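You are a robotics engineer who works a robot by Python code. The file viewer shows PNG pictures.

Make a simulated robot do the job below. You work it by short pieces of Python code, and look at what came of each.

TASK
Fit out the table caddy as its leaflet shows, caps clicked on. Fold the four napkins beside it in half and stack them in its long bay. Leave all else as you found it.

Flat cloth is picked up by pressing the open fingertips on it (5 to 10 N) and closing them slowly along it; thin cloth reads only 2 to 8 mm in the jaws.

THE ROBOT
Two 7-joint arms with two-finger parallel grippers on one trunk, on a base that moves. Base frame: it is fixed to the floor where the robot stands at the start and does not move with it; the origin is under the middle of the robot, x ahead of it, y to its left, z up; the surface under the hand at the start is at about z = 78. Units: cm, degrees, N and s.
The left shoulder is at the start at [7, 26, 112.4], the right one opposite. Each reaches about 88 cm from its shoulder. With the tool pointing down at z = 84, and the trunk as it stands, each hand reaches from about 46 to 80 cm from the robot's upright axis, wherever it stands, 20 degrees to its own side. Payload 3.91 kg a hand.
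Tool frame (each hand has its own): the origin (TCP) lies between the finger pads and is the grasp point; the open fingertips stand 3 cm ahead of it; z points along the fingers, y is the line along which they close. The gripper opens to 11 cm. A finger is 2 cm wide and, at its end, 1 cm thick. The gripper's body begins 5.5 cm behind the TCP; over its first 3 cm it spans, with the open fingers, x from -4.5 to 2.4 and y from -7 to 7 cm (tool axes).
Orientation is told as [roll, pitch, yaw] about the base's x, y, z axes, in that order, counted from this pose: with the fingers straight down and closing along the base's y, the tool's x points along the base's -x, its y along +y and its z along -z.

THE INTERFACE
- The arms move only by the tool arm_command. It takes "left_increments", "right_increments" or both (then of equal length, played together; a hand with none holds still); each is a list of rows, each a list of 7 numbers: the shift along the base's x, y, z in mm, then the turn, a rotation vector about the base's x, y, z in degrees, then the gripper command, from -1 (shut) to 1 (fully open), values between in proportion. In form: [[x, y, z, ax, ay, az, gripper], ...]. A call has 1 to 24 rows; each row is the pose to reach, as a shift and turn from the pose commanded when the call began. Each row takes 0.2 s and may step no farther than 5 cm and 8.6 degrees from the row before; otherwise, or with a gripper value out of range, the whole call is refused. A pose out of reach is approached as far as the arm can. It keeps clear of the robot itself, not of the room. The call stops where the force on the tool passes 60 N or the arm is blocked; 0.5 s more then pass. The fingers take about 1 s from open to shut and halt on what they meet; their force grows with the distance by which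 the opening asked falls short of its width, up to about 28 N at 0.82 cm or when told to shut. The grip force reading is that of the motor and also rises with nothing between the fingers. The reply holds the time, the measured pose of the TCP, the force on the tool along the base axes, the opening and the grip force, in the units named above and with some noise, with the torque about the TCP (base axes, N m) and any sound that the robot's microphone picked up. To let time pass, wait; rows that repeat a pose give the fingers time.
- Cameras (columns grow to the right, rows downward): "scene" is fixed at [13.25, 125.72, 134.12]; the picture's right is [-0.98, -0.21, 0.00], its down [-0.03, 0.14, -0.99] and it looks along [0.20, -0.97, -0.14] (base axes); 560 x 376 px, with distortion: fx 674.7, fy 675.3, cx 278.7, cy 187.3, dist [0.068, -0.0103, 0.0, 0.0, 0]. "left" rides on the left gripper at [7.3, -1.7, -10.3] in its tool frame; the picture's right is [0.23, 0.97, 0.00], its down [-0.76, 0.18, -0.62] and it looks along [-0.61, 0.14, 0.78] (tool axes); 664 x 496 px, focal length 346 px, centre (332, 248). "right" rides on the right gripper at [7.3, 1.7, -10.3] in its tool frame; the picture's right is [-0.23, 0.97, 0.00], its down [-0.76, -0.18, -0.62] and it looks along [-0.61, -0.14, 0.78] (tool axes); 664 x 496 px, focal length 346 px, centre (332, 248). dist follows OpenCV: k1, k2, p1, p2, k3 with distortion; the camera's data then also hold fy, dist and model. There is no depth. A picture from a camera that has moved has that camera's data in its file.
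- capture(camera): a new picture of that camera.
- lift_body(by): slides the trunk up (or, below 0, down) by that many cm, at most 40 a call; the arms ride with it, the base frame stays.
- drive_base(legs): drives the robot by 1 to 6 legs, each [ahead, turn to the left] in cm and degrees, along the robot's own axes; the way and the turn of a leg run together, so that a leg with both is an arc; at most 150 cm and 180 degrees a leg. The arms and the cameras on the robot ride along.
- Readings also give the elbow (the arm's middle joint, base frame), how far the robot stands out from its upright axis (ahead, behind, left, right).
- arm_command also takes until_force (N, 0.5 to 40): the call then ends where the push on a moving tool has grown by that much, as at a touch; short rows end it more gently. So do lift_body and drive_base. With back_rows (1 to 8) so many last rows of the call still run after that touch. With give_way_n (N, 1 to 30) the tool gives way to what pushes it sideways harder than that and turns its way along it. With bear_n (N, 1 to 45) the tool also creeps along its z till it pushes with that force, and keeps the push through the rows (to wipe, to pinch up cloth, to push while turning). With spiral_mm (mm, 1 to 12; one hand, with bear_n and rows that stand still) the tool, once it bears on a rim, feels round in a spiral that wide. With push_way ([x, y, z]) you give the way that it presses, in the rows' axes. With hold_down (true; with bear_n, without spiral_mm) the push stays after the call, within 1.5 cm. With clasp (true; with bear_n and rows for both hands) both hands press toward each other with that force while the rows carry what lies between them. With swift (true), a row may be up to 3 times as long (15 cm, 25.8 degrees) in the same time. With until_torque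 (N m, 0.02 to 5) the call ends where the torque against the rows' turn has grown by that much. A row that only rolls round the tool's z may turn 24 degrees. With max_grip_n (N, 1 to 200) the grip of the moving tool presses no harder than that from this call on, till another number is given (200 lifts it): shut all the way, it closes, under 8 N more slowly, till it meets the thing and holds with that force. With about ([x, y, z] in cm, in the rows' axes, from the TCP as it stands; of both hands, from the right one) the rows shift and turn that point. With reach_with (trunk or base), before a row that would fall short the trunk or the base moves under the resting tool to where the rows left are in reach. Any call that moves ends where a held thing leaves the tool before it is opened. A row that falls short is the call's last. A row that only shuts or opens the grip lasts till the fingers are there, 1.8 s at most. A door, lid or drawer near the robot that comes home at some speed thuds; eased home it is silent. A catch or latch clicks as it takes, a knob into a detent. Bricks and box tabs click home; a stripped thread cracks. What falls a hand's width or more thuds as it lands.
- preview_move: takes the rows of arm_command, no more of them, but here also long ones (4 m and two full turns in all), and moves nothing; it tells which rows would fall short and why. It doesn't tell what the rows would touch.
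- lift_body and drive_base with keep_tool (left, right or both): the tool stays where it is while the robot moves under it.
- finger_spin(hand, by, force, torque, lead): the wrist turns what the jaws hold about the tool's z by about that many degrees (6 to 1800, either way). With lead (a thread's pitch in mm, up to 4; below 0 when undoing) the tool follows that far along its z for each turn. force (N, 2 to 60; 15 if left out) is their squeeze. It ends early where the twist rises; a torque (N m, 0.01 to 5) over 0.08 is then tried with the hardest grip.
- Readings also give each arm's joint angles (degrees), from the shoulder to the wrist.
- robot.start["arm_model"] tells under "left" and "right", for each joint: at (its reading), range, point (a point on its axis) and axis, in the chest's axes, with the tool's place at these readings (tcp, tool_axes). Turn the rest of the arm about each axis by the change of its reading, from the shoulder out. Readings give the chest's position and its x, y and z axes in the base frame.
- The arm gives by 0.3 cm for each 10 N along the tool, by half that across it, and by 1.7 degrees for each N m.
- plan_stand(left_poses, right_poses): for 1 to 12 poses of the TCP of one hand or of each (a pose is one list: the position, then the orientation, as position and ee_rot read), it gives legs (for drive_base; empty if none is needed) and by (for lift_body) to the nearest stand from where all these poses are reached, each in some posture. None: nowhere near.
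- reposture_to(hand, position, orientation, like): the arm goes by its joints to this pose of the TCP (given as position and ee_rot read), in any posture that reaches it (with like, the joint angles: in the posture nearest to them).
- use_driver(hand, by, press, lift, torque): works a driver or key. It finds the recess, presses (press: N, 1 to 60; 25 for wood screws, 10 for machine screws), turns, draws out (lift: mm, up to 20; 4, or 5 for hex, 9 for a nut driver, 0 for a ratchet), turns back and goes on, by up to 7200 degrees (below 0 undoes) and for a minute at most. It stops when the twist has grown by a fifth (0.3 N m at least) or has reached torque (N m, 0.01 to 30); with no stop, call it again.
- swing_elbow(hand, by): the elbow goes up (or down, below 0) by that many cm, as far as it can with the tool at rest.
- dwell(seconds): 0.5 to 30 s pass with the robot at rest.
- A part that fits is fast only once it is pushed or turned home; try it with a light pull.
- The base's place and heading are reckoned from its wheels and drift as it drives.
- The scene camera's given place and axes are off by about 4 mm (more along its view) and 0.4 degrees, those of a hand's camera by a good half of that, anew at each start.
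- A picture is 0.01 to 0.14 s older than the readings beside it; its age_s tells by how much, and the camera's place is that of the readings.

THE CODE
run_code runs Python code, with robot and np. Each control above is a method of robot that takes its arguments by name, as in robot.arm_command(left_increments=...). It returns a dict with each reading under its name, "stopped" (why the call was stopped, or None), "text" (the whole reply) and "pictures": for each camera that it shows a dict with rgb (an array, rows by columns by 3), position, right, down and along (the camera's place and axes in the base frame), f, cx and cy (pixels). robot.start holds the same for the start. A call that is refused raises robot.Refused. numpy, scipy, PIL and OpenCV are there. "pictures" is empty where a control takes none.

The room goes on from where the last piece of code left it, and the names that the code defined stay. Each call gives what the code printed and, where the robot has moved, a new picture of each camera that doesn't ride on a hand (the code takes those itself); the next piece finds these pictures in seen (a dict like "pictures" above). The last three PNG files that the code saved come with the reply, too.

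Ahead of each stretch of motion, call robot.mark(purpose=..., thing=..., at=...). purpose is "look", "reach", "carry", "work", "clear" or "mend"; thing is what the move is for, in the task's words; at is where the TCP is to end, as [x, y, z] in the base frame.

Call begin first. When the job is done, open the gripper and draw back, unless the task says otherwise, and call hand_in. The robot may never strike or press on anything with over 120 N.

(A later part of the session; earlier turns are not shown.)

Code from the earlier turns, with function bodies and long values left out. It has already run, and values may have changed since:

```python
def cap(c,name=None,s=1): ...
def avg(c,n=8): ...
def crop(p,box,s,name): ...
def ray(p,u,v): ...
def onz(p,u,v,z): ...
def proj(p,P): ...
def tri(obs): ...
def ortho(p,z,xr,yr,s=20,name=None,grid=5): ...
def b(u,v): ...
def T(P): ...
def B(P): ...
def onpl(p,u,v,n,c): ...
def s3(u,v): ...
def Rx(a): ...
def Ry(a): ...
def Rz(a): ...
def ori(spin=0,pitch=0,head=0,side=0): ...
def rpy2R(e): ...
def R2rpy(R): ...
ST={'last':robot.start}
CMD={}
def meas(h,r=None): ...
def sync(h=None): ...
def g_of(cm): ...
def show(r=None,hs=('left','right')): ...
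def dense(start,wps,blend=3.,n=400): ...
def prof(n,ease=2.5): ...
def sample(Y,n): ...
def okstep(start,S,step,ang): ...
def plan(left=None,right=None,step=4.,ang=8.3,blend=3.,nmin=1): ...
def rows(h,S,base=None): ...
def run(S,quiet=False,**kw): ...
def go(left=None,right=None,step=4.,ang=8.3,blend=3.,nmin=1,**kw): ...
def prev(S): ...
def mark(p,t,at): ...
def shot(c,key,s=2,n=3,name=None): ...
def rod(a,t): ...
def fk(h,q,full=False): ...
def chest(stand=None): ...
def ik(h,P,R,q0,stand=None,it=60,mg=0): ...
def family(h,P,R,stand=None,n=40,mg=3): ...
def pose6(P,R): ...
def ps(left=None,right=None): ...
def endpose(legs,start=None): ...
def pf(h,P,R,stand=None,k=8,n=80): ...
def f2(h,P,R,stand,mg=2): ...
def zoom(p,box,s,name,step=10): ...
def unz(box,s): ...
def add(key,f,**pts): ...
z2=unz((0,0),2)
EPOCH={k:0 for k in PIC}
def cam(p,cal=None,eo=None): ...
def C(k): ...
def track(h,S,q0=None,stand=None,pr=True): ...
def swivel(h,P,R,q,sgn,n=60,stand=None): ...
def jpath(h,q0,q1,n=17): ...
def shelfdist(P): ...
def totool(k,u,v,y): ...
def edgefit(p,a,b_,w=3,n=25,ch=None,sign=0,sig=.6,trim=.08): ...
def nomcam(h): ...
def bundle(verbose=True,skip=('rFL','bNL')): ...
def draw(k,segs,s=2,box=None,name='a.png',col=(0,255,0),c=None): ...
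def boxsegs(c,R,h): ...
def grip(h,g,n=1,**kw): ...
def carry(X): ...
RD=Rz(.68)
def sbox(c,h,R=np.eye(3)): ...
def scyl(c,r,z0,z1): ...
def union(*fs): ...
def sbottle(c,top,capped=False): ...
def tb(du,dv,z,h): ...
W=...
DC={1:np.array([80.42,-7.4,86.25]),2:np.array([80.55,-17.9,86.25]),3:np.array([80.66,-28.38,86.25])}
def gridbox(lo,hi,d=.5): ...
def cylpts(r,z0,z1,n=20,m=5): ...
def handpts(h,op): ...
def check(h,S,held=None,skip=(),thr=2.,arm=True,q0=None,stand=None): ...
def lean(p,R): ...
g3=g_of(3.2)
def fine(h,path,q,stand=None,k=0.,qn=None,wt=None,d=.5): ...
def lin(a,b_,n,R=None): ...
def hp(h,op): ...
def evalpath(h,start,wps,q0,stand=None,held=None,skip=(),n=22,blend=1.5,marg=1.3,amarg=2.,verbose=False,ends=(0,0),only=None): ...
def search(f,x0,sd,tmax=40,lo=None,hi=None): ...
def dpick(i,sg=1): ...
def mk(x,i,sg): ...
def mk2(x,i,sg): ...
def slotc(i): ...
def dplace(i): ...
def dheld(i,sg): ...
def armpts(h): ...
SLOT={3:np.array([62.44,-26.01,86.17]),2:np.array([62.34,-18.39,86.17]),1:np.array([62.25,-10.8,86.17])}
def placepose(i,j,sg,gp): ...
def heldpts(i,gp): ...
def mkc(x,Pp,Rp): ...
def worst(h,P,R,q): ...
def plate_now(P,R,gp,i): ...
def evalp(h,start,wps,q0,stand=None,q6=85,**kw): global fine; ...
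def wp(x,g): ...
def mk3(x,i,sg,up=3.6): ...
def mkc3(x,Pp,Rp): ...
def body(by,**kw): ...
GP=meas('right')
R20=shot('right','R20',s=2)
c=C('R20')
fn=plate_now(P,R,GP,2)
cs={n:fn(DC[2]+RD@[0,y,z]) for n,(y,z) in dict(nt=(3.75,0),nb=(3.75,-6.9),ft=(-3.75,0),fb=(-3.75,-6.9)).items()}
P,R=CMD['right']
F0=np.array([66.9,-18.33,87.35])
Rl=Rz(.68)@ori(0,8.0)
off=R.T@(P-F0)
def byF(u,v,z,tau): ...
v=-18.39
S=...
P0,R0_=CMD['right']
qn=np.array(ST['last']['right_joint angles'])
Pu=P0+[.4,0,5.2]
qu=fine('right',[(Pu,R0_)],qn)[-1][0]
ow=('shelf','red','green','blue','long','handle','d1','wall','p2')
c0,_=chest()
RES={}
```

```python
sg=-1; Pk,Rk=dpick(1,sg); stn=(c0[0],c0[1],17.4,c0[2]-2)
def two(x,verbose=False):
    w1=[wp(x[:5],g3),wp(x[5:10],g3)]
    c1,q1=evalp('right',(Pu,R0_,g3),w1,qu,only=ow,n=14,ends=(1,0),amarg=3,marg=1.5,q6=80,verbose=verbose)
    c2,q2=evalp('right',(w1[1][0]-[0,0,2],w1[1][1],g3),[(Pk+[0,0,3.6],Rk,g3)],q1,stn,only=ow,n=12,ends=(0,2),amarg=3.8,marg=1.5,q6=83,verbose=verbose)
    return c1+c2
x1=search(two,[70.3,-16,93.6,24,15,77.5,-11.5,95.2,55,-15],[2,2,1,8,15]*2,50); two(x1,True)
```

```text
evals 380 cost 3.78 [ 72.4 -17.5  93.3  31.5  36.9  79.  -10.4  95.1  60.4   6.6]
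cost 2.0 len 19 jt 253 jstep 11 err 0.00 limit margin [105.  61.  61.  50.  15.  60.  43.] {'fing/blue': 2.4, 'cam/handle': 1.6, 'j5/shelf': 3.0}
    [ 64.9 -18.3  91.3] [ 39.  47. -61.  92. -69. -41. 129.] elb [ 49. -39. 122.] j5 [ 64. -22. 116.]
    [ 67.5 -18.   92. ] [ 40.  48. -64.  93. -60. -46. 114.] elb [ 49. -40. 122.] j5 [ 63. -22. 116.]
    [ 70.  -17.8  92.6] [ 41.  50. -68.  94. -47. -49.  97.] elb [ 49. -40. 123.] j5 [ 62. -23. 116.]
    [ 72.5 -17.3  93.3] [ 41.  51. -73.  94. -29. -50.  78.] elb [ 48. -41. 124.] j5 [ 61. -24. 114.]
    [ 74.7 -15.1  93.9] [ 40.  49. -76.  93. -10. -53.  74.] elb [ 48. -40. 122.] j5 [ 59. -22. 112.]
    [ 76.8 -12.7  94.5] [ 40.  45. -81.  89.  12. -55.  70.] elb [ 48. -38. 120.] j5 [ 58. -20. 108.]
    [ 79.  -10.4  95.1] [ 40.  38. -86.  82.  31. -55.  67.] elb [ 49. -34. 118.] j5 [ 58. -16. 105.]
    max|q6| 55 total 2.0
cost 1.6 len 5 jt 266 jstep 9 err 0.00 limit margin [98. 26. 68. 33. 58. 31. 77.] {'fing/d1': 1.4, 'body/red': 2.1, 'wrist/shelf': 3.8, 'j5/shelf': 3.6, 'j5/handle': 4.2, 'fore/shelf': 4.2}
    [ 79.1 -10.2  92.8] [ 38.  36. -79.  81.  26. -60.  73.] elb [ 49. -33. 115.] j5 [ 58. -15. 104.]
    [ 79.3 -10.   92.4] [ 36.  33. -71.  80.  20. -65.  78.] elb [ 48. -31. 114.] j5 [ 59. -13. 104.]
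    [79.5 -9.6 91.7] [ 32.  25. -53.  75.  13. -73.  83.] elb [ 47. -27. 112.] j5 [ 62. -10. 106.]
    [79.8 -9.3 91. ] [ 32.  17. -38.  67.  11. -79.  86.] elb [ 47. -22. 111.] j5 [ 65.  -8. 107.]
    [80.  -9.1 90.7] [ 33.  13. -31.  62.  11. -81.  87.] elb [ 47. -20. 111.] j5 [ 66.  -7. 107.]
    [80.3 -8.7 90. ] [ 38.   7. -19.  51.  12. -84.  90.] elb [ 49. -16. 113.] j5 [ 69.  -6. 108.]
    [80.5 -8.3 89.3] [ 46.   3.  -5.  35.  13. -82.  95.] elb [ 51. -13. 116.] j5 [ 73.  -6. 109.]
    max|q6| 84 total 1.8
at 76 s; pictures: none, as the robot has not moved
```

```python
mark('clear','short divider of the table caddy',Pu)
grip('right',g_of(2.4),quiet=True)
go(right=[(Pu,R0_,g3)],step=3,quiet=True)
mark('reach','short divider of the table caddy',Pk)
x1=np.array([72.4,-16.8,93.4,31.5,25,79,-10.6,95.3,58,0])
r=go(right=[wp(x1[:5],g3),wp(x1[5:],g3)],blend=2,step=3.2,quiet=True); print(r['stopped'],r['right_joint angles'])
body(-2)
qn=np.array(ST['last']['right_joint angles'])
w2=[(Pk+[0,0,3.6],Rk,g3)]
c,_=evalp('right',(*CMD['right'],g3),w2,qn,only=ow,verbose=True,n=24,amarg=2.5,marg=1)
```

```text
None [40.6, 39.1, -83.8, 83.7, 24.3, -56.0, 77.6]
t 81.4 stopped: None
  right uvz [ 79.04 -10.63  93.4 ] rpy [  0.3 -58.2  -0.3] F [-0.35 -0.22  0.2 ] M [0.01 0.   0.04] open 3.22 grip 0.1 elbow [ 49.57 -34.45 117.3 ] q [41.5, 39.5, -85.0, 84.0, 23.8, -56.3, 78.8]
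  | stops so far: 1
cost 1.3 len 5 jt 270 jstep 5 err 0.00 limit margin [98. 27. 65. 34. 64. 31. 68.] {'fing/d1': 1.2, 'wrist/shelf': 3.8, 'j5/shelf': 3.6, 'fore/shelf': 4.1}
    [ 79.1 -10.5  93.2] [ 41.  38. -82.  84.  20. -59.  82.] elb [ 49. -34. 117.] j5 [ 59. -16. 105.]
    [ 79.3 -10.2  92.7] [ 37.  35. -69.  82.  11. -65.  90.] elb [ 48. -32. 115.] j5 [ 60. -14. 106.]
    [79.6 -9.8 92. ] [ 33.  27. -51.  76.   2. -73.  95.] elb [ 47. -28. 112.] j5 [ 63. -11. 107.]
    [79.8 -9.4 91.3] [ 32.  19. -37.  69.  -1. -79.  97.] elb [ 47. -24. 111.] j5 [ 65.  -9. 108.]
    [80.  -9.1 90.7] [ 34.  14. -28.  62.  -1. -82.  98.] elb [ 47. -20. 111.] j5 [ 67.  -8. 108.]
    [80.3 -8.7 90. ] [ 38.   8. -17.  51.   1. -84. 101.] elb [ 49. -16. 113.] j5 [ 70.  -7. 109.]
    [80.5 -8.3 89.3] [ 45.   4.  -6.  36.   3. -83. 104.] elb [ 52. -14. 116.] j5 [ 73.  -8. 109.]
    max|q6| 84 total 1.3
at 81 s; pictures: scene
```

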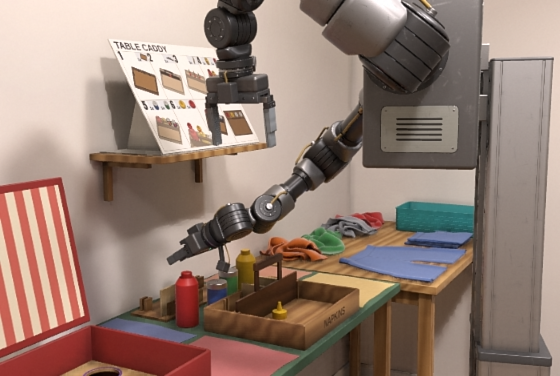

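```python
r=go(right=w2,blend=1.5,step=3.2); print(armpts('right')[3:6])
R22=shot('right','R22',s=2); EPOCH['R22']=1
```

```text
t 84.6 stopped: None
  right uvz [80.48 -8.36 89.24] rpy [ -0.   -8.2 -89.2] F [-0.23 -0.28  0.  ] M [ 0.03 -0.03  0.01] open 3.22 grip 0.0 elbow [ 51.39 -13.55 115.9 ] q [44.9, 3.9, -5.9, 36.2, 7.2, -83.2, 100.8]
  | right joints allow a turn about the tool's z of: [100.0, -320.0]
  | stops so far: 1
[[ 51.36 -13.52 115.87]
 [ 72.84  -7.06 109.14]
 [ 80.38  -5.66 108.05]]
at 85 s; pictures: scene, R22.png
```

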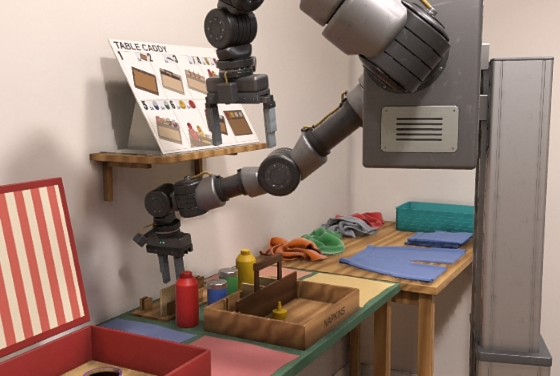

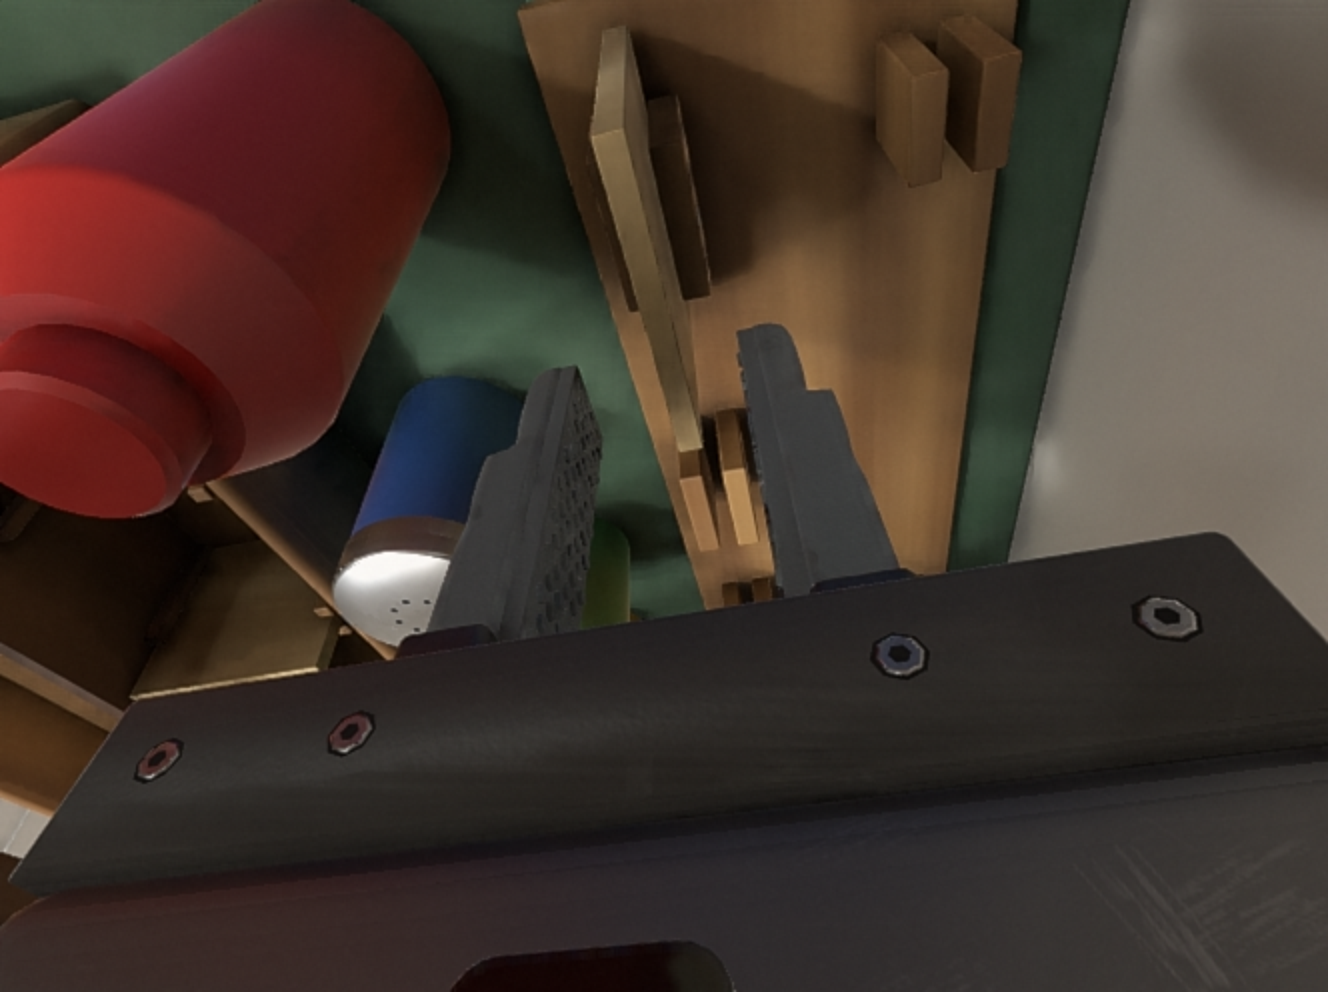

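```python
c=C('R22'); a=onz(c,*z2(606,133),86.15); b_=onz(c,*z2(690,449),86.15); print(a,b_)
DC[1]=(a+b_)/2
assert abs(DC[1][0]-meas('right')[0][0])<.15
body(-3.5)
grip('right',-1)
GP=meas('right'); Pp,Rp=placepose(1,1,sg,GP); HE=heldpts(1,GP); print(Pp,R2rpy(Rp))
mark('carry','short divider of the table caddy',Pp)
body(3.6)
W.pop('d1',None); qn=np.array(ST['last']['right_joint angles']); ow2=[w for w in ow if w!='d1']+['tray']
def two(x,verbose=False):
    w1=[wp(x[:5],-1),wp(x[5:10],-1)]
    c1,q1=evalp('right',(*CMD['right'],-1),w1,qn,held=HE,only=ow2,n=14,amarg=3.5,marg=1.6,q6=83,verbose=verbose)
    c2,q2=evalp('right',w1[1],[wp(x[10:15],-1),(Pp+[.6,0,8.0],Rp,-1)],q1,held=HE,only=ow2,n=14,ends=(0,2),amarg=2,marg=1.6,q6=83,verbose=verbose)
    if verbose: print(worst('right',w1[1][0],w1[1][1],q1))
    return c1+c2+2*max(0,(x[5]-19*np.sin(np.radians(x[8])))-63.5)**2
x1=search(two,[79.5,-9.5,93,30,-60,76,-11,96,45,-15,69.5,-11,96,25,5],[1.5,1.5,1,8,15]*3,70); two(x1,True)
```

```text
[80.51 -3.71 86.15] [ 80.56 -11.11  86.15]
t 85.7 stopped: None
  right uvz [80.49 -8.3  85.78] rpy [  0.   -8.1 -89.2] F [-0.1  -0.03  0.  ] M [-0.01 -0.01  0.01] open 3.22 grip 0.1 elbow [ 51.56 -13.71 112.5 ] q [45.1, 4.2, -6.0, 35.8, 4.6, -83.1, 103.2]
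  | stops so far: 1
t 86.7 stopped: None
  right uvz [80.51 -8.31 85.75] rpy [ -0.   -8.2 -89.2] F [-0.1  -0.03  0.1 ] M [-0.02 -0.02  0.01] open 0.52 grip 28.0 elbow [ 51.46 -13.74 112.5 ] q [45.0, 4.2, -6.0, 36.0, 4.6, -83.2, 103.2]
  | right joints allow a turn about the tool's z of: [100.0, -320.0]
  | stops so far: 1
[ 63.15 -10.83  85.77] [-0.  -8.2  0.8]
t 87.8 stopped: None
  right uvz [80.52 -8.37 89.25] rpy [  0.   -8.1 -89.2] F [ 0.19 -0.26 -0.2 ] M [ 0.02  0.03 -0.01] open 0.52 grip 28.4 elbow [ 51.46 -13.74 116.  ] q [44.9, 4.2, -6.0, 36.2, 4.8, -83.2, 102.9]
  | stops so far: 1
evals 406 cost 58.61 [ 80.7  -9.   89.2  37.2 -46.6  72.6 -11.1  99.1  64.8 -42.5  63.3  -6.4 100.6  53.5  11.7]
cost 1.9 len 14 jt 313 jstep 17 err 0.00 limit margin [87. 28. 81. 42. 17. 32. 71.] {'cam/red': 2.3, 'held/red': 1.7, 'wrist/shelf': 4.4, 'j5/shelf': 4.2, 'j5/handle': 4.7}
    [80.5 -8.4 89.2] [ 41.   5.  -9.  44.   4. -83. 101.] elb [ 50. -15. 114.] j5 [ 72.  -8. 109.]
    [80.6 -8.6 89.2] [ 35.   8. -14.  55.   3. -79.  99.] elb [ 47. -17. 111.] j5 [ 69.  -8. 108.]
    [80.6 -8.7 89.2] [ 30.  12. -20.  63.   2. -73.  97.] elb [ 46. -20. 110.] j5 [ 66.  -9. 106.]
    [80.7 -8.9 89.2] [ 27.  16. -26.  68.   2. -65.  95.] elb [ 44. -23. 109.] j5 [ 64. -11. 105.]
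    [80.1 -9.1 90. ] [ 24.  22. -34.  75.   7. -58.  92.] elb [ 43. -27. 109.] j5 [ 61. -13. 104.]
    [ 76.4 -10.1  94.5] [ 22.  31. -52.  90.  34. -58.  86.] elb [ 42. -32. 110.] j5 [ 54. -13. 104.]
    [ 72.6 -11.1  99.1] [ 21.  34. -66.  99.  67. -52.  67.] elb [ 41. -34. 110.] j5 [ 48. -13. 103.]
    max|q6| 83 total 1.9
cost 56.7 len 18 jt 434 jstep 22 err 4.79 limit margin [72.  1. 74. 28.  1. 51. 81.] {'held/red': 2.0, 'held/handle': 2.0}
    [ 71.3 -10.4  99.3] [ 22.  34. -68. 102.  69. -54.  58.] elb [ 42. -34. 110.] j5 [ 47. -12. 104.]
    [68.6 -9.1 99.7] [ 23.  34. -72. 107.  76. -58.  36.] elb [ 42. -33. 110.] j5 [ 45. -11. 105.]
    [ 66.   -7.7 100.2] [ 19.  29. -67. 112.  83. -60.   6.] elb [ 40. -31. 108.] j5 [ 43.  -8. 106.]
    [ 63.5  -6.5 100.5] [  8.  16. -47. 116.  83. -58. -32.] elb [ 33. -25. 104.] j5 [ 41.  -4. 109.]
    [63.5 -7.8 98.3] [  6.  -7. -15. 114.  83. -64. -67.] elb [ 28. -13. 104.] j5 [ 47.  -2. 113.]
    [63.6 -9.3 96.1] [ 15. -22.  11. 106.  83. -63. -89.] elb [ 31.  -3. 107.] j5 [ 53.  -2. 114.]
    [ 63.8 -10.8  93.8] [ 22. -22.  24.  94.  83. -63. -91.] elb [ 35.  -3. 109.] j5 [ 58.  -4. 112.]
    max|q6| 64 total 56.7
(np.float64(12.9), [49.0, 37.0, -114.0, 96.0, 83.0, -68.0, 87.0], [52.0, -32.0, 119.0])
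at 88 s; pictures: scene
```

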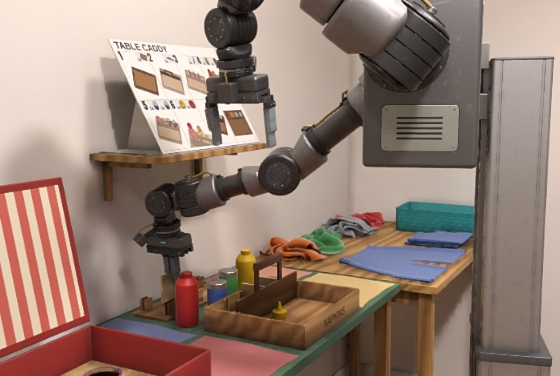

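```python
for x in ([79.8,-9.6,92.3,28,-48,77.5,-11.2,96,50,-3,70.5,-11.5,96.2,28,12],[79.8,-10,92.3,28,-48,77.5,-13,96.5,50,5,70.5,-13,96.4,28,20]):
    print(two(np.array(x,float),True))
lo=[78,-12,91,20,-70,74,-15,95,40,-20,67,-15,95,18,-10]; hi=[81,-8,94,36,-35,79,-9,98,56,25,72,-9,97.5,35,35]
x1=search(two,x,[1.,1.,.7,5,10]*3,40,lo,hi); two(x1,True)
```

```text
cost 1.4 len 8 jt 247 jstep 10 err 0.00 limit margin [89. 29. 93. 44. 77. 31. 72.] {'wrist/shelf': 4.0, 'j5/shelf': 4.0}
    [80.4 -8.6 89.7] [ 40.   6.  -8.  46.   3. -84. 100.] elb [ 50. -15. 114.] j5 [ 71.  -8. 109.]
    [80.2 -8.9 90.6] [ 33.   9. -12.  61.  -0. -82.  96.] elb [ 47. -18. 111.] j5 [ 68.  -9. 109.]
    [80.  -9.3 91.6] [ 28.  12. -15.  71.  -4. -77.  91.] elb [ 44. -21. 109.] j5 [ 66. -11. 108.]
    [79.6 -9.7 92.6] [ 24.  17. -19.  78.  -7. -71.  87.] elb [ 43. -25. 108.] j5 [ 63. -13. 108.]
    [ 78.9 -10.2  93.7] [ 23.  24. -29.  84.  -5. -68.  83.] elb [ 43. -29. 109.] j5 [ 62. -14. 108.]
    [ 78.2 -10.7  94.9] [ 25.  32. -41.  89.  -1. -65.  78.] elb [ 44. -33. 111.] j5 [ 60. -16. 109.]
    [ 77.5 -11.2  96. ] [ 27.  39. -54.  93.   7. -61.  71.] elb [ 45. -36. 114.] j5 [ 58. -18. 109.]
    max|q6| 84 total 1.8
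cost 6.9 len 14 jt 356 jstep 14 err 0.02 limit margin [83.  8. 98. 45.  1.  3. 92.] {'held/blue': 1.3}
    [ 76.5 -11.2  96. ] [ 26.  39. -49.  95.  -2. -63.  72.] elb [ 44. -36. 114.] j5 [ 59. -18. 110.]
    [ 74.4 -11.3  96.1] [ 22.  36. -36.  98. -22. -68.  76.] elb [ 43. -36. 112.] j5 [ 59. -19. 112.]
    [ 72.3 -11.4  96.1] [ 18.  29. -20.  99. -46. -73.  78.] elb [ 41. -33. 110.] j5 [ 60. -19. 113.]
    [ 70.3 -11.5  96.1] [ 17.  16.   0.  98. -74. -82.  80.] elb [ 40. -26. 107.] j5 [ 61. -19. 114.]
    [ 68.1 -11.3  95.3] [ 18.  -2.  24.  97. -83. -97.  67.] elb [ 37. -16. 105.] j5 [ 60. -19. 111.]
    [ 65.9 -11.   94.6] [  20.  -10.   35.   97.  -80. -106.   57.] elb [ 36. -11. 106.] j5 [ 58. -18. 110.]
    [ 63.8 -10.8  93.8] [  21.  -15.   41.   97.  -76. -112.   52.] elb [ 36.  -8. 107.] j5 [ 57. -17. 109.]
    max|q6| 112 total 262.6
(np.float64(3.3), [84.0, 30.0, -141.0, 93.0, -20.0, -56.0, 162.0], [60.0, -27.0, 135.0])
264.39781941503554
cost 1.5 len 9 jt 256 jstep 11 err 0.00 limit margin [89. 29. 93. 45. 76. 31. 72.] {'wrist/shelf': 4.0, 'j5/shelf': 4.0}
    [80.4 -8.6 89.8] [ 40.   6.  -9.  47.   3. -84. 100.] elb [ 49. -15. 114.] j5 [ 71.  -8. 109.]
    [80.2 -9.2 90.8] [ 32.   9. -13.  62.  -1. -82.  95.] elb [ 46. -18. 111.] j5 [ 68. -10. 109.]
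    [79.9 -9.7 91.8] [ 26.  13. -15.  73.  -5. -76.  90.] elb [ 44. -22. 109.] j5 [ 65. -12. 108.]
    [ 79.5 -10.4  92.9] [ 23.  19. -20.  80.  -8. -70.  86.] elb [ 43. -26. 109.] j5 [ 63. -14. 108.]
    [ 78.8 -11.3  94.1] [ 23.  27. -30.  86.  -6. -68.  81.] elb [ 43. -30. 110.] j5 [ 62. -16. 109.]
    [ 78.2 -12.1  95.3] [ 24.  34. -42.  91.  -3. -65.  75.] elb [ 44. -34. 112.] j5 [ 60. -17. 109.]
    [ 77.5 -13.   96.5] [ 27.  42. -54.  95.   4. -61.  66.] elb [ 45. -38. 115.] j5 [ 59. -19. 109.]
    max|q6| 84 total 1.9
cost 6.8 len 15 jt 396 jstep 22 err 0.01 limit margin [86. 50. 78. 44.  1. 42. 18.] {'held/blue': 1.5, 'held/handle': 2.2, 'j5/shelf': 1.9}
    [ 76.4 -13.   96.5] [ 26.  42. -48.  97.  -6. -62.  69.] elb [ 44. -38. 115.] j5 [ 59. -20. 111.]
    [ 74.  -13.   96.5] [ 22.  39. -35. 100. -30. -66.  75.] elb [ 43. -37. 113.] j5 [ 60. -20. 113.]
    [ 71.8 -13.   96.4] [ 20.  32. -20. 100. -58. -70.  82.] elb [ 42. -34. 111.] j5 [ 61. -21. 115.]
    [ 69.6 -12.7  96.1] [ 28.  33. -27.  98. -83. -66. 109.] elb [ 46. -33. 113.] j5 [ 63. -18. 118.]
    [ 67.7 -12.1  95.3] [ 42.  40. -53.  97. -83. -53. 134.] elb [ 51. -35. 119.] j5 [ 64. -15. 119.]
    [ 65.7 -11.5  94.5] [ 48.  40. -64.  97. -83. -44. 146.] elb [ 53. -34. 121.] j5 [ 64. -14. 120.]
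    [ 63.8 -10.8  93.8] [ 51.  40. -69.  96. -83. -37. 154.] elb [ 53. -33. 122.] j5 [ 64. -13. 119.]
    max|q6| 73 total 6.8
(np.float64(3.3), [86.0, 31.0, -146.0, 95.0, -17.0, -56.0, 155.0], [60.0, -27.0, 136.0])
8.695917276165385
evals 261 cost 7.62 [ 80.5 -10.   91.   33.4 -66.1  76.1 -12.5  96.7  41.7  10.6  70.2 -13.1  96.1  25.   34.6]
cost 1.4 len 10 jt 232 jstep 14 err 0.02 limit margin [ 88.  29. 109.  47.  63.  32.  71.] {'wrist/shelf': 4.3, 'j5/shelf': 4.5}
    [80.5 -8.7 89.6] [ 38.   6. -10.  50.   5. -83. 101.] elb [ 49. -16. 113.] j5 [ 70.  -8. 108.]
    [80.5 -9.5 90.4] [ 29.  11. -17.  67.   5. -75. 100.] elb [ 45. -20. 109.] j5 [ 66. -10. 107.]
    [ 80.3 -10.2  91.4] [ 23.  18. -24.  76.   6. -66.  97.] elb [ 43. -25. 108.] j5 [ 62. -12. 106.]
    [ 79.2 -10.8  92.7] [ 23.  23. -29.  82.   0. -67.  90.] elb [ 43. -28. 109.] j5 [ 61. -14. 107.]
    [ 78.2 -11.3  94.1] [ 22.  28. -33.  87.  -6. -67.  83.] elb [ 43. -31. 110.] j5 [ 61. -16. 109.]
    [ 77.2 -11.9  95.4] [ 23.  33. -36.  92. -13. -67.  76.] elb [ 43. -34. 111.] j5 [ 60. -18. 110.]
    [ 76.1 -12.5  96.7] [ 24.  38. -38.  97. -21. -66.  69.] elb [ 44. -36. 113.] j5 [ 60. -19. 112.]
    max|q6| 83 total 1.4
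cost 6.2 len 13 jt 315 jstep 17 err 0.02 limit margin [87. 53. 78. 46.  1. 46. 18.] {'held/blue': 1.7, 'held/handle': 2.0, 'j5/shelf': 1.9}
    [ 75.  -12.6  96.6] [ 22.  37. -33.  98. -31. -66.  70.] elb [ 43. -36. 113.] j5 [ 60. -20. 113.]
    [ 72.9 -12.8  96.4] [ 21.  34. -23.  98. -52. -68.  72.] elb [ 43. -35. 112.] j5 [ 61. -21. 115.]
    [ 70.7 -13.   96.2] [ 22.  30. -16.  98. -76. -69.  78.] elb [ 43. -33. 111.] j5 [ 63. -21. 116.]
    [ 68.9 -12.6  95.6] [ 34.  37. -39.  97. -83. -59. 108.] elb [ 48. -35. 116.] j5 [ 64. -17. 119.]
    [ 67.2 -12.   95. ] [ 44.  40. -57.  97. -83. -50. 129.] elb [ 51. -35. 120.] j5 [ 64. -15. 119.]
    [ 65.5 -11.4  94.4] [ 49.  40. -65.  96. -83. -43. 143.] elb [ 53. -34. 121.] j5 [ 64. -14. 120.]
    [ 63.8 -10.8  93.8] [ 51.  40. -69.  96. -83. -37. 154.] elb [ 53. -33. 122.] j5 [ 64. -13. 119.]
    max|q6| 69 total 6.2
(np.float64(2.3), [83.0, 37.0, -131.0, 96.0, -28.0, -50.0, 144.0], [59.0, -31.0, 135.0])
at 88 s; pictures: none, as the robot has not moved
```

```python
x1=np.array([80.4,-9.8,91.4,32,-62,77,-12.8,96.6,47,5,70.3,-13,96.3,27,24.]); two(x1,True)
r=go(right=[wp(x1[:5],-1),wp(x1[5:10],-1)],blend=1.5,step=3,quiet=True); print(r['stopped'],r['right_joint angles'])
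if not r['stopped']:
    r=go(right=[wp(x1[10:],-1),(Pp+[.6,0,8.0],Rp,-1)],blend=1.5,step=3); print(armpts('right')[3:6],T(r['chest position']))
R23=shot('right','R23',s=2); EPOCH['R23']=1
```

```text
cost 1.4 len 9 jt 228 jstep 13 err 0.02 limit margin [89. 29. 99. 47. 79. 32. 71.] {'wrist/shelf': 4.2, 'j5/shelf': 4.3}
    [80.5 -8.7 89.7] [ 39.   6.  -9.  49.   4. -83. 101.] elb [ 49. -15. 113.] j5 [ 71.  -8. 109.]
    [80.4 -9.2 90.6] [ 30.  10. -15.  65.   3. -77.  99.] elb [ 45. -19. 110.] j5 [ 66. -10. 108.]
    [80.4 -9.8 91.5] [ 24.  16. -22.  75.   4. -67.  97.] elb [ 43. -24. 108.] j5 [ 63. -12. 107.]
    [ 79.5 -10.6  92.7] [ 23.  22. -29.  81.   1. -67.  91.] elb [ 43. -27. 109.] j5 [ 62. -14. 107.]
    [ 78.7 -11.3  94. ] [ 23.  29. -35.  86.  -2. -67.  84.] elb [ 43. -31. 110.] j5 [ 61. -16. 108.]
    [ 77.8 -12.1  95.3] [ 24.  35. -42.  91.  -4. -65.  78.] elb [ 44. -34. 112.] j5 [ 60. -18. 109.]
    [ 77.  -12.8  96.6] [ 26.  41. -48.  96.  -5. -63.  70.] elb [ 45. -37. 114.] j5 [ 59. -19. 111.]
    max|q6| 83 total 1.4
cost 6.6 len 14 jt 364 jstep 21 err 0.01 limit margin [87. 51. 78. 44.  1. 43. 18.] {'held/blue': 1.5, 'held/handle': 2.1, 'j5/shelf': 1.9}
    [ 75.9 -12.8  96.5] [ 25.  40. -43.  97. -15. -64.  72.] elb [ 44. -37. 114.] j5 [ 59. -20. 112.]
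    [ 73.6 -12.9  96.4] [ 22.  37. -31.  99. -38. -67.  76.] elb [ 43. -36. 113.] j5 [ 60. -21. 114.]
    [ 71.4 -13.   96.3] [ 21.  31. -19.  99. -65. -70.  83.] elb [ 43. -34. 111.] j5 [ 61. -20. 116.]
    [ 69.3 -12.7  95.9] [ 30.  35. -32.  98. -83. -64. 110.] elb [ 47. -34. 114.] j5 [ 64. -18. 118.]
    [ 67.5 -12.1  95.2] [ 43.  40. -55.  97. -83. -52. 133.] elb [ 51. -35. 119.] j5 [ 64. -15. 119.]
    [ 65.6 -11.4  94.5] [ 49.  40. -65.  97. -83. -44. 145.] elb [ 53. -34. 121.] j5 [ 64. -14. 120.]
    [ 63.8 -10.8  93.8] [ 51.  40. -69.  96. -83. -37. 154.] elb [ 53. -33. 122.] j5 [ 64. -13. 119.]
    max|q6| 72 total 6.6
(np.float64(2.8), [88.0, 31.0, -146.0, 95.0, -20.0, -53.0, 158.0], [60.0, -27.0, 137.0])
None [26.7, 40.9, -48.8, 95.7, -5.5, -63.0, 70.3]
t 94.1 stopped: None
  right uvz [ 63.77 -10.86  93.84] rpy [ 0.  -8.   0.5] F [ 0.24 -0.45  0.  ] M [0.04 0.02 0.02] open 0.52 grip 28.1 elbow [ 53.42 -33.35 122.  ] q [51.2, 39.5, -69.1, 95.5, -83.0, -36.7, 154.5]
  | right joints allow a turn about the tool's z of: [10.0, -340.0]
  | stops so far: 1
[[ 53.44 -33.35 122.01]
 [ 64.4  -12.83 119.37]
 [ 61.11 -10.86 112.63]] [  8.74   2.75 140.58]
at 94 s; pictures: scene, R23.png
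```

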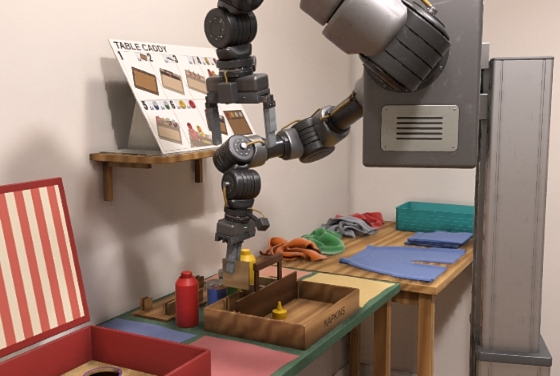

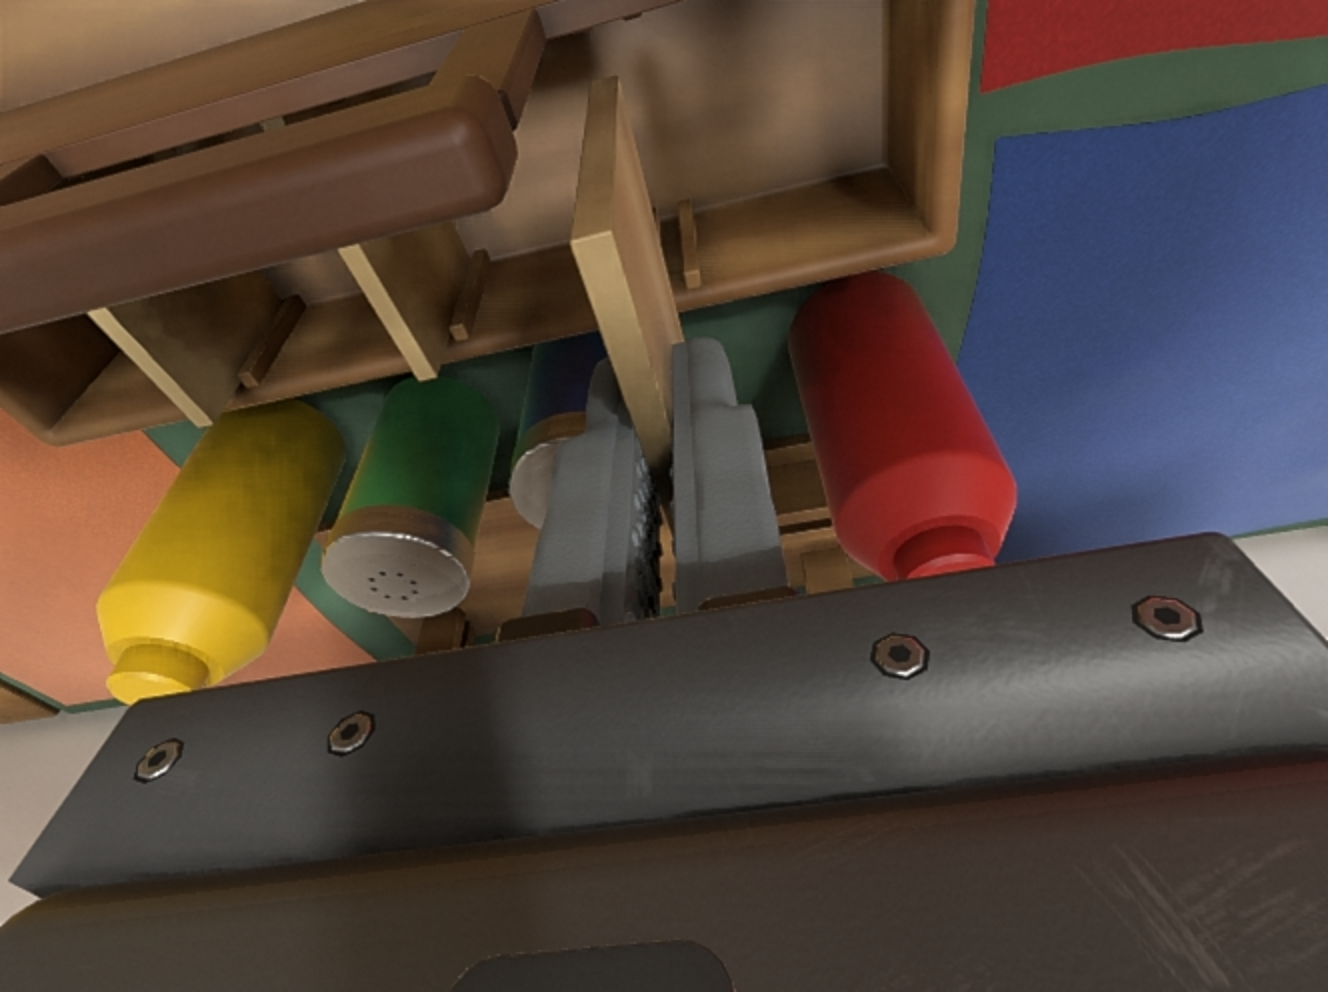

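```python
c=C('R23'); P,R=R23['pose']
add('R23',z2,s1l=(692,280),s2l=(459,332),s3l=(249,381),green=(393,584),rFR=(981,93),bNR=(995,138))
for n,uv in dict(s1l=(692,280),s2l=(459,332),s3l=(249,381),nub=(632,18)).items(): print(n,onz(c,*z2(*uv),84.0))
print('long top back',onz(c,*z2(600,22),86.5),'bar left end',onz(c,*z2(516,160),92.5),onz(c,*z2(545,40),86.5))
print('p2',onz(c,*z2(428,378),86.15),onz(c,*z2(273,122),86.15),'p3',onz(c,*z2(205,424),86.15))
fn=plate_now(P,R,GP,1)
cs={n:fn(DC[1]+RD@[0,y,z]) for n,(y,z) in dict(nt=(3.75,0),nb=(3.75,-6.9),ft=(-3.75,0),fb=(-3.75,-6.9)).items()}; print(cs)
print('seen near top',onpl(c,*z2(591,237),R[:,1],P@R[:,1]))
zoom(R23,(240,0,360,60),12,'a.png');
```

```text
s1l [ 65.96 -10.19  84.  ]
s2l [ 66.   -17.77  84.  ]
s3l [ 66.12 -25.34  84.  ]
nub [ 59.06 -10.3   84.  ]
long top back [ 58.47 -10.82  86.5 ] bar left end [ 58.65 -11.96  92.5 ] [ 58.52 -12.01  86.5 ]
p2 [ 66.05 -18.39  86.15] [ 58.73 -18.52  86.15] p3 [ 66.03 -25.9   86.15]
{'nt': array([ 59.11, -10.85,  94.26]), 'nb': array([ 59.09, -10.85,  87.36]), 'ft': array([ 66.61, -10.8 ,  94.23]), 'fb': array([ 66.59, -10.8 ,  87.33])}
seen near top [ 59.2  -10.9   94.35]
at 94 s; pictures: a.png
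```

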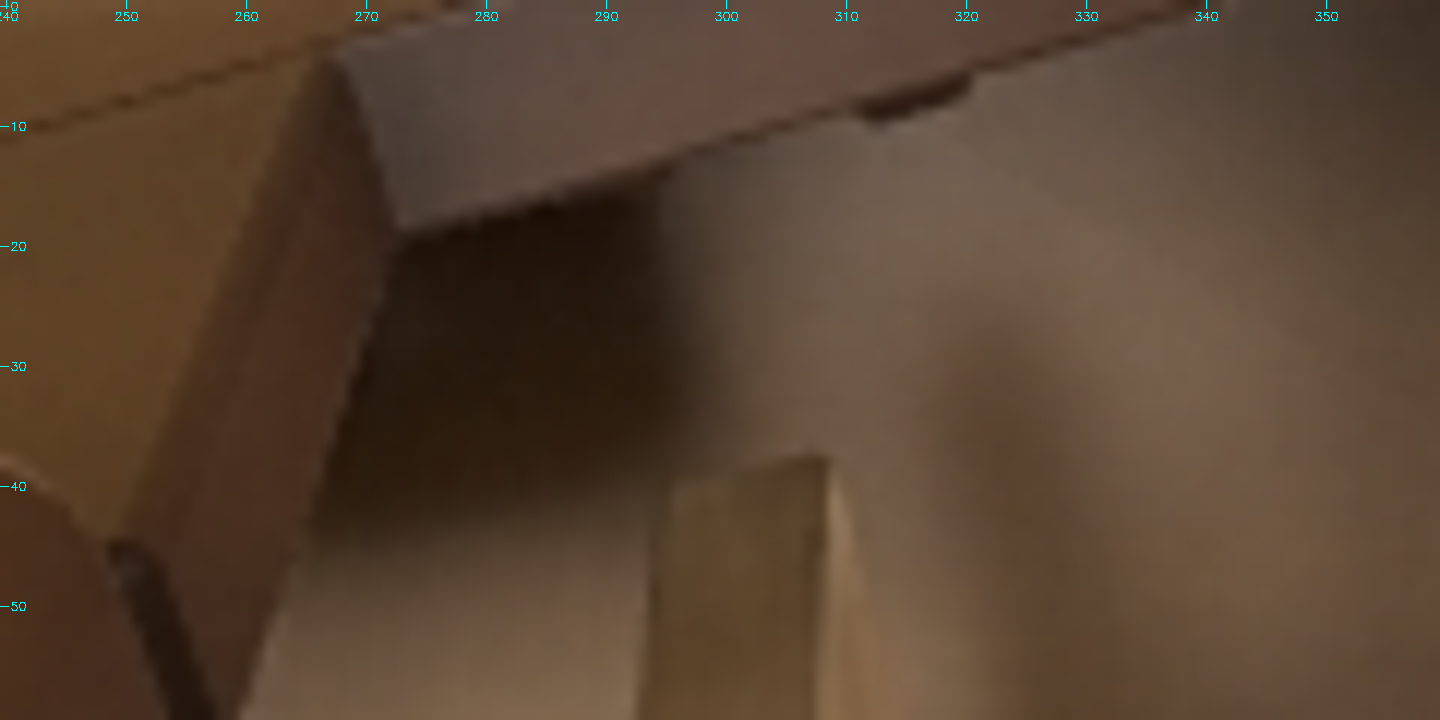

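```python
sync('right'); P,R=CMD['right']; Rq=Rz(.76)@ori(0,8.0)
r=go(right=[((63.6,-10.86,92.6),Rq),((63.24,-10.86,91.5),Rq),((63.24,-10.86,85.2),Rq)],step=0.9,blend=.25,until_force=7)
R24=shot('right','R24',s=2); EPOCH['R24']=1
```

```text
t 98.3 stopped: stopped in row 12 (right hand): the force on the tool changed by as much as was asked; the commanded pose now lies on the row's line, as far along as the tool got
  right uvz [ 63.22 -10.8   85.72] rpy [ 0.2 -8.1  1. ] F [-0.37  0.51  0.6 ] M [ 0.01 -0.05  0.02] open 0.52 grip 28.0 elbow [ 51.44 -32.72 118.6 ] q [44.9, 37.3, -72.9, 84.7, -66.0, -39.1, 139.4]
  | right joints allow a turn about the tool's z of: [60.0, -340.0]
  | stops so far: 1
  | stopped in row 12 (right hand): the force on the tool changed by as much as was asked; the commanded pose now lies on the row's line, as far along as the tool got
at 98 s; pictures: scene, R24.png
```

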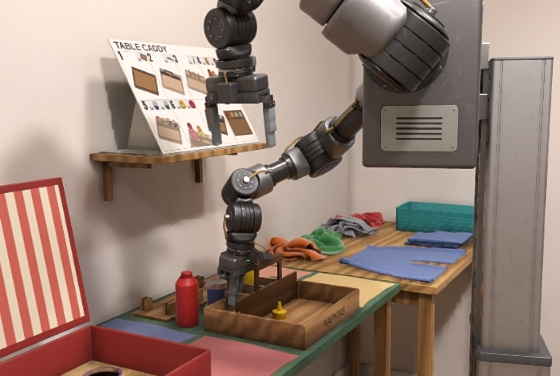

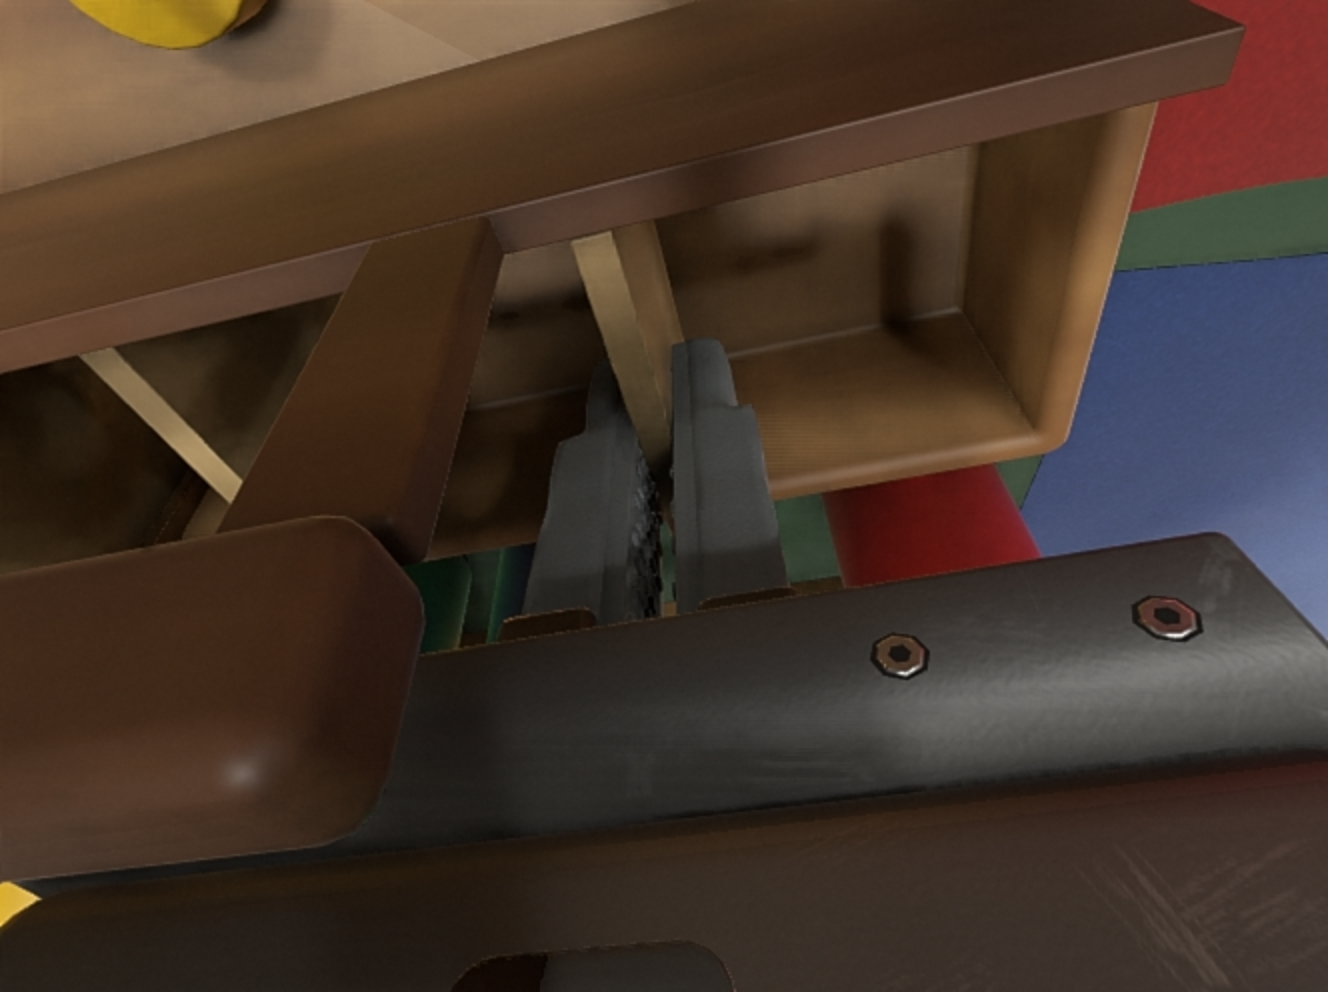

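```python
W['p1']=sbox(SLOT[1]-[0,0,3.45],(3.76,.25,3.45),RD); W['long']=tb(.1,0,82.9,(.28,15,3.65)); W['handle']=union(tb(.12,0,92.7,(.62,6.6,.95)),tb(.1,5.85,89,(.3,.8,3)),tb(.1,-5.85,89,(.3,.8,3)))
BAY={1:np.array([62.28,-7.0]),2:np.array([62.36,-14.65]),3:np.array([62.44,-22.2]),4:np.array([62.52,-29.9])}
def circ(c,r,z,n=40): return np.array([[c[0]+r*np.cos(a),c[1]+r*np.sin(a),z] for a in np.linspace(0,2*np.pi,n)])
def cseg(c,r,z):
    X=circ(c,r,z); return list(zip(X[:-1],X[1:]))
def bsegs(c,top): return cseg(c,1.22,top-.1)+cseg(c,1.22,top-1.5)+cseg(c,1.62,top-1.5)+cseg(c,2.55,top-3.3)+cseg(c,2.55,top-13)
draw('R22',bsegs((72.92,-4.25),91.4),4,(0,0,240,280),'a.png'); draw('R20',bsegs((72.92,-4.25),91.4),5,(470,90,664,290),'b.png'); draw('R13',bsegs((72.53,-30.63),91.4),4,(60,90,280,360),'c.png')
def neckgrip(c,top,p=30,head=0):
    R=ori(0,p,head); tipc=np.array([c[0],c[1],top-1.35+np.sin(np.radians(p))*.95])+Rz(head)@[.55,0,0]; return tipc-2.5*R[:,2],R
sync('right'); P0,R0_=CMD['right']; qn=np.array(ST['last']['right_joint angles'])
Pk,Rk=neckgrip((72.92,-4.25),91.4); print(Pk)
ow=('shelf','red','green','blue','yellow','long','handle','wall','p1','p2','p3','tray')
g5=g_of(5)
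wps=[(P0+[.4,0,5.2],R0_,g3),((66.5,-6.5,95),ori(0,24),g5),(Pk-3.2*Rk[:,2],Rk,g5)]
evalp('right',(P0,R0_,g_of(2.4)),wps,qn,only=ow,verbose=True,n=24,ends=(5,0))
```

```text
[72.22 -4.25 92.69]
cost 1.8 len 16 jt 107 jstep 2 err 0.02 limit margin [111.  56.  73.  46.   7.  57.  15.] {'fing/red': 2.3, 'fing/p1': 1.5, 'j5/shelf': 2.3}
    [ 63.3 -10.8  86.5] [ 45.  38. -73.  86. -68. -39. 141.] elb [ 52. -33. 119.] j5 [ 64. -14. 112.]
    [ 63.5 -10.8  89. ] [ 47.  38. -71.  89. -73. -39. 145.] elb [ 52. -33. 120.] j5 [ 64. -14. 114.]
    [ 64.1 -10.2  91.5] [ 49.  39. -71.  93. -77. -40. 150.] elb [ 53. -33. 121.] j5 [ 64. -13. 117.]
    [65.1 -8.6 93. ] [ 50.  37. -72.  96. -77. -46. 154.] elb [ 53. -32. 121.] j5 [ 63. -11. 118.]
    [65.9 -7.4 94.2] [ 51.  36. -72.  97. -77. -50. 156.] elb [ 54. -31. 121.] j5 [ 63. -10. 118.]
    [67.8 -5.8 95.1] [ 52.  34. -73.  96. -75. -55. 155.] elb [ 54. -30. 121.] j5 [ 63.  -8. 119.]
    [70.6 -4.2 95.5] [ 54.  33. -74.  92. -68. -58. 149.] elb [ 55. -29. 121.] j5 [ 64.  -8. 118.]
    max|q6| 58 total 1.8
at 98 s; pictures: a.png, b.png, c.png
```

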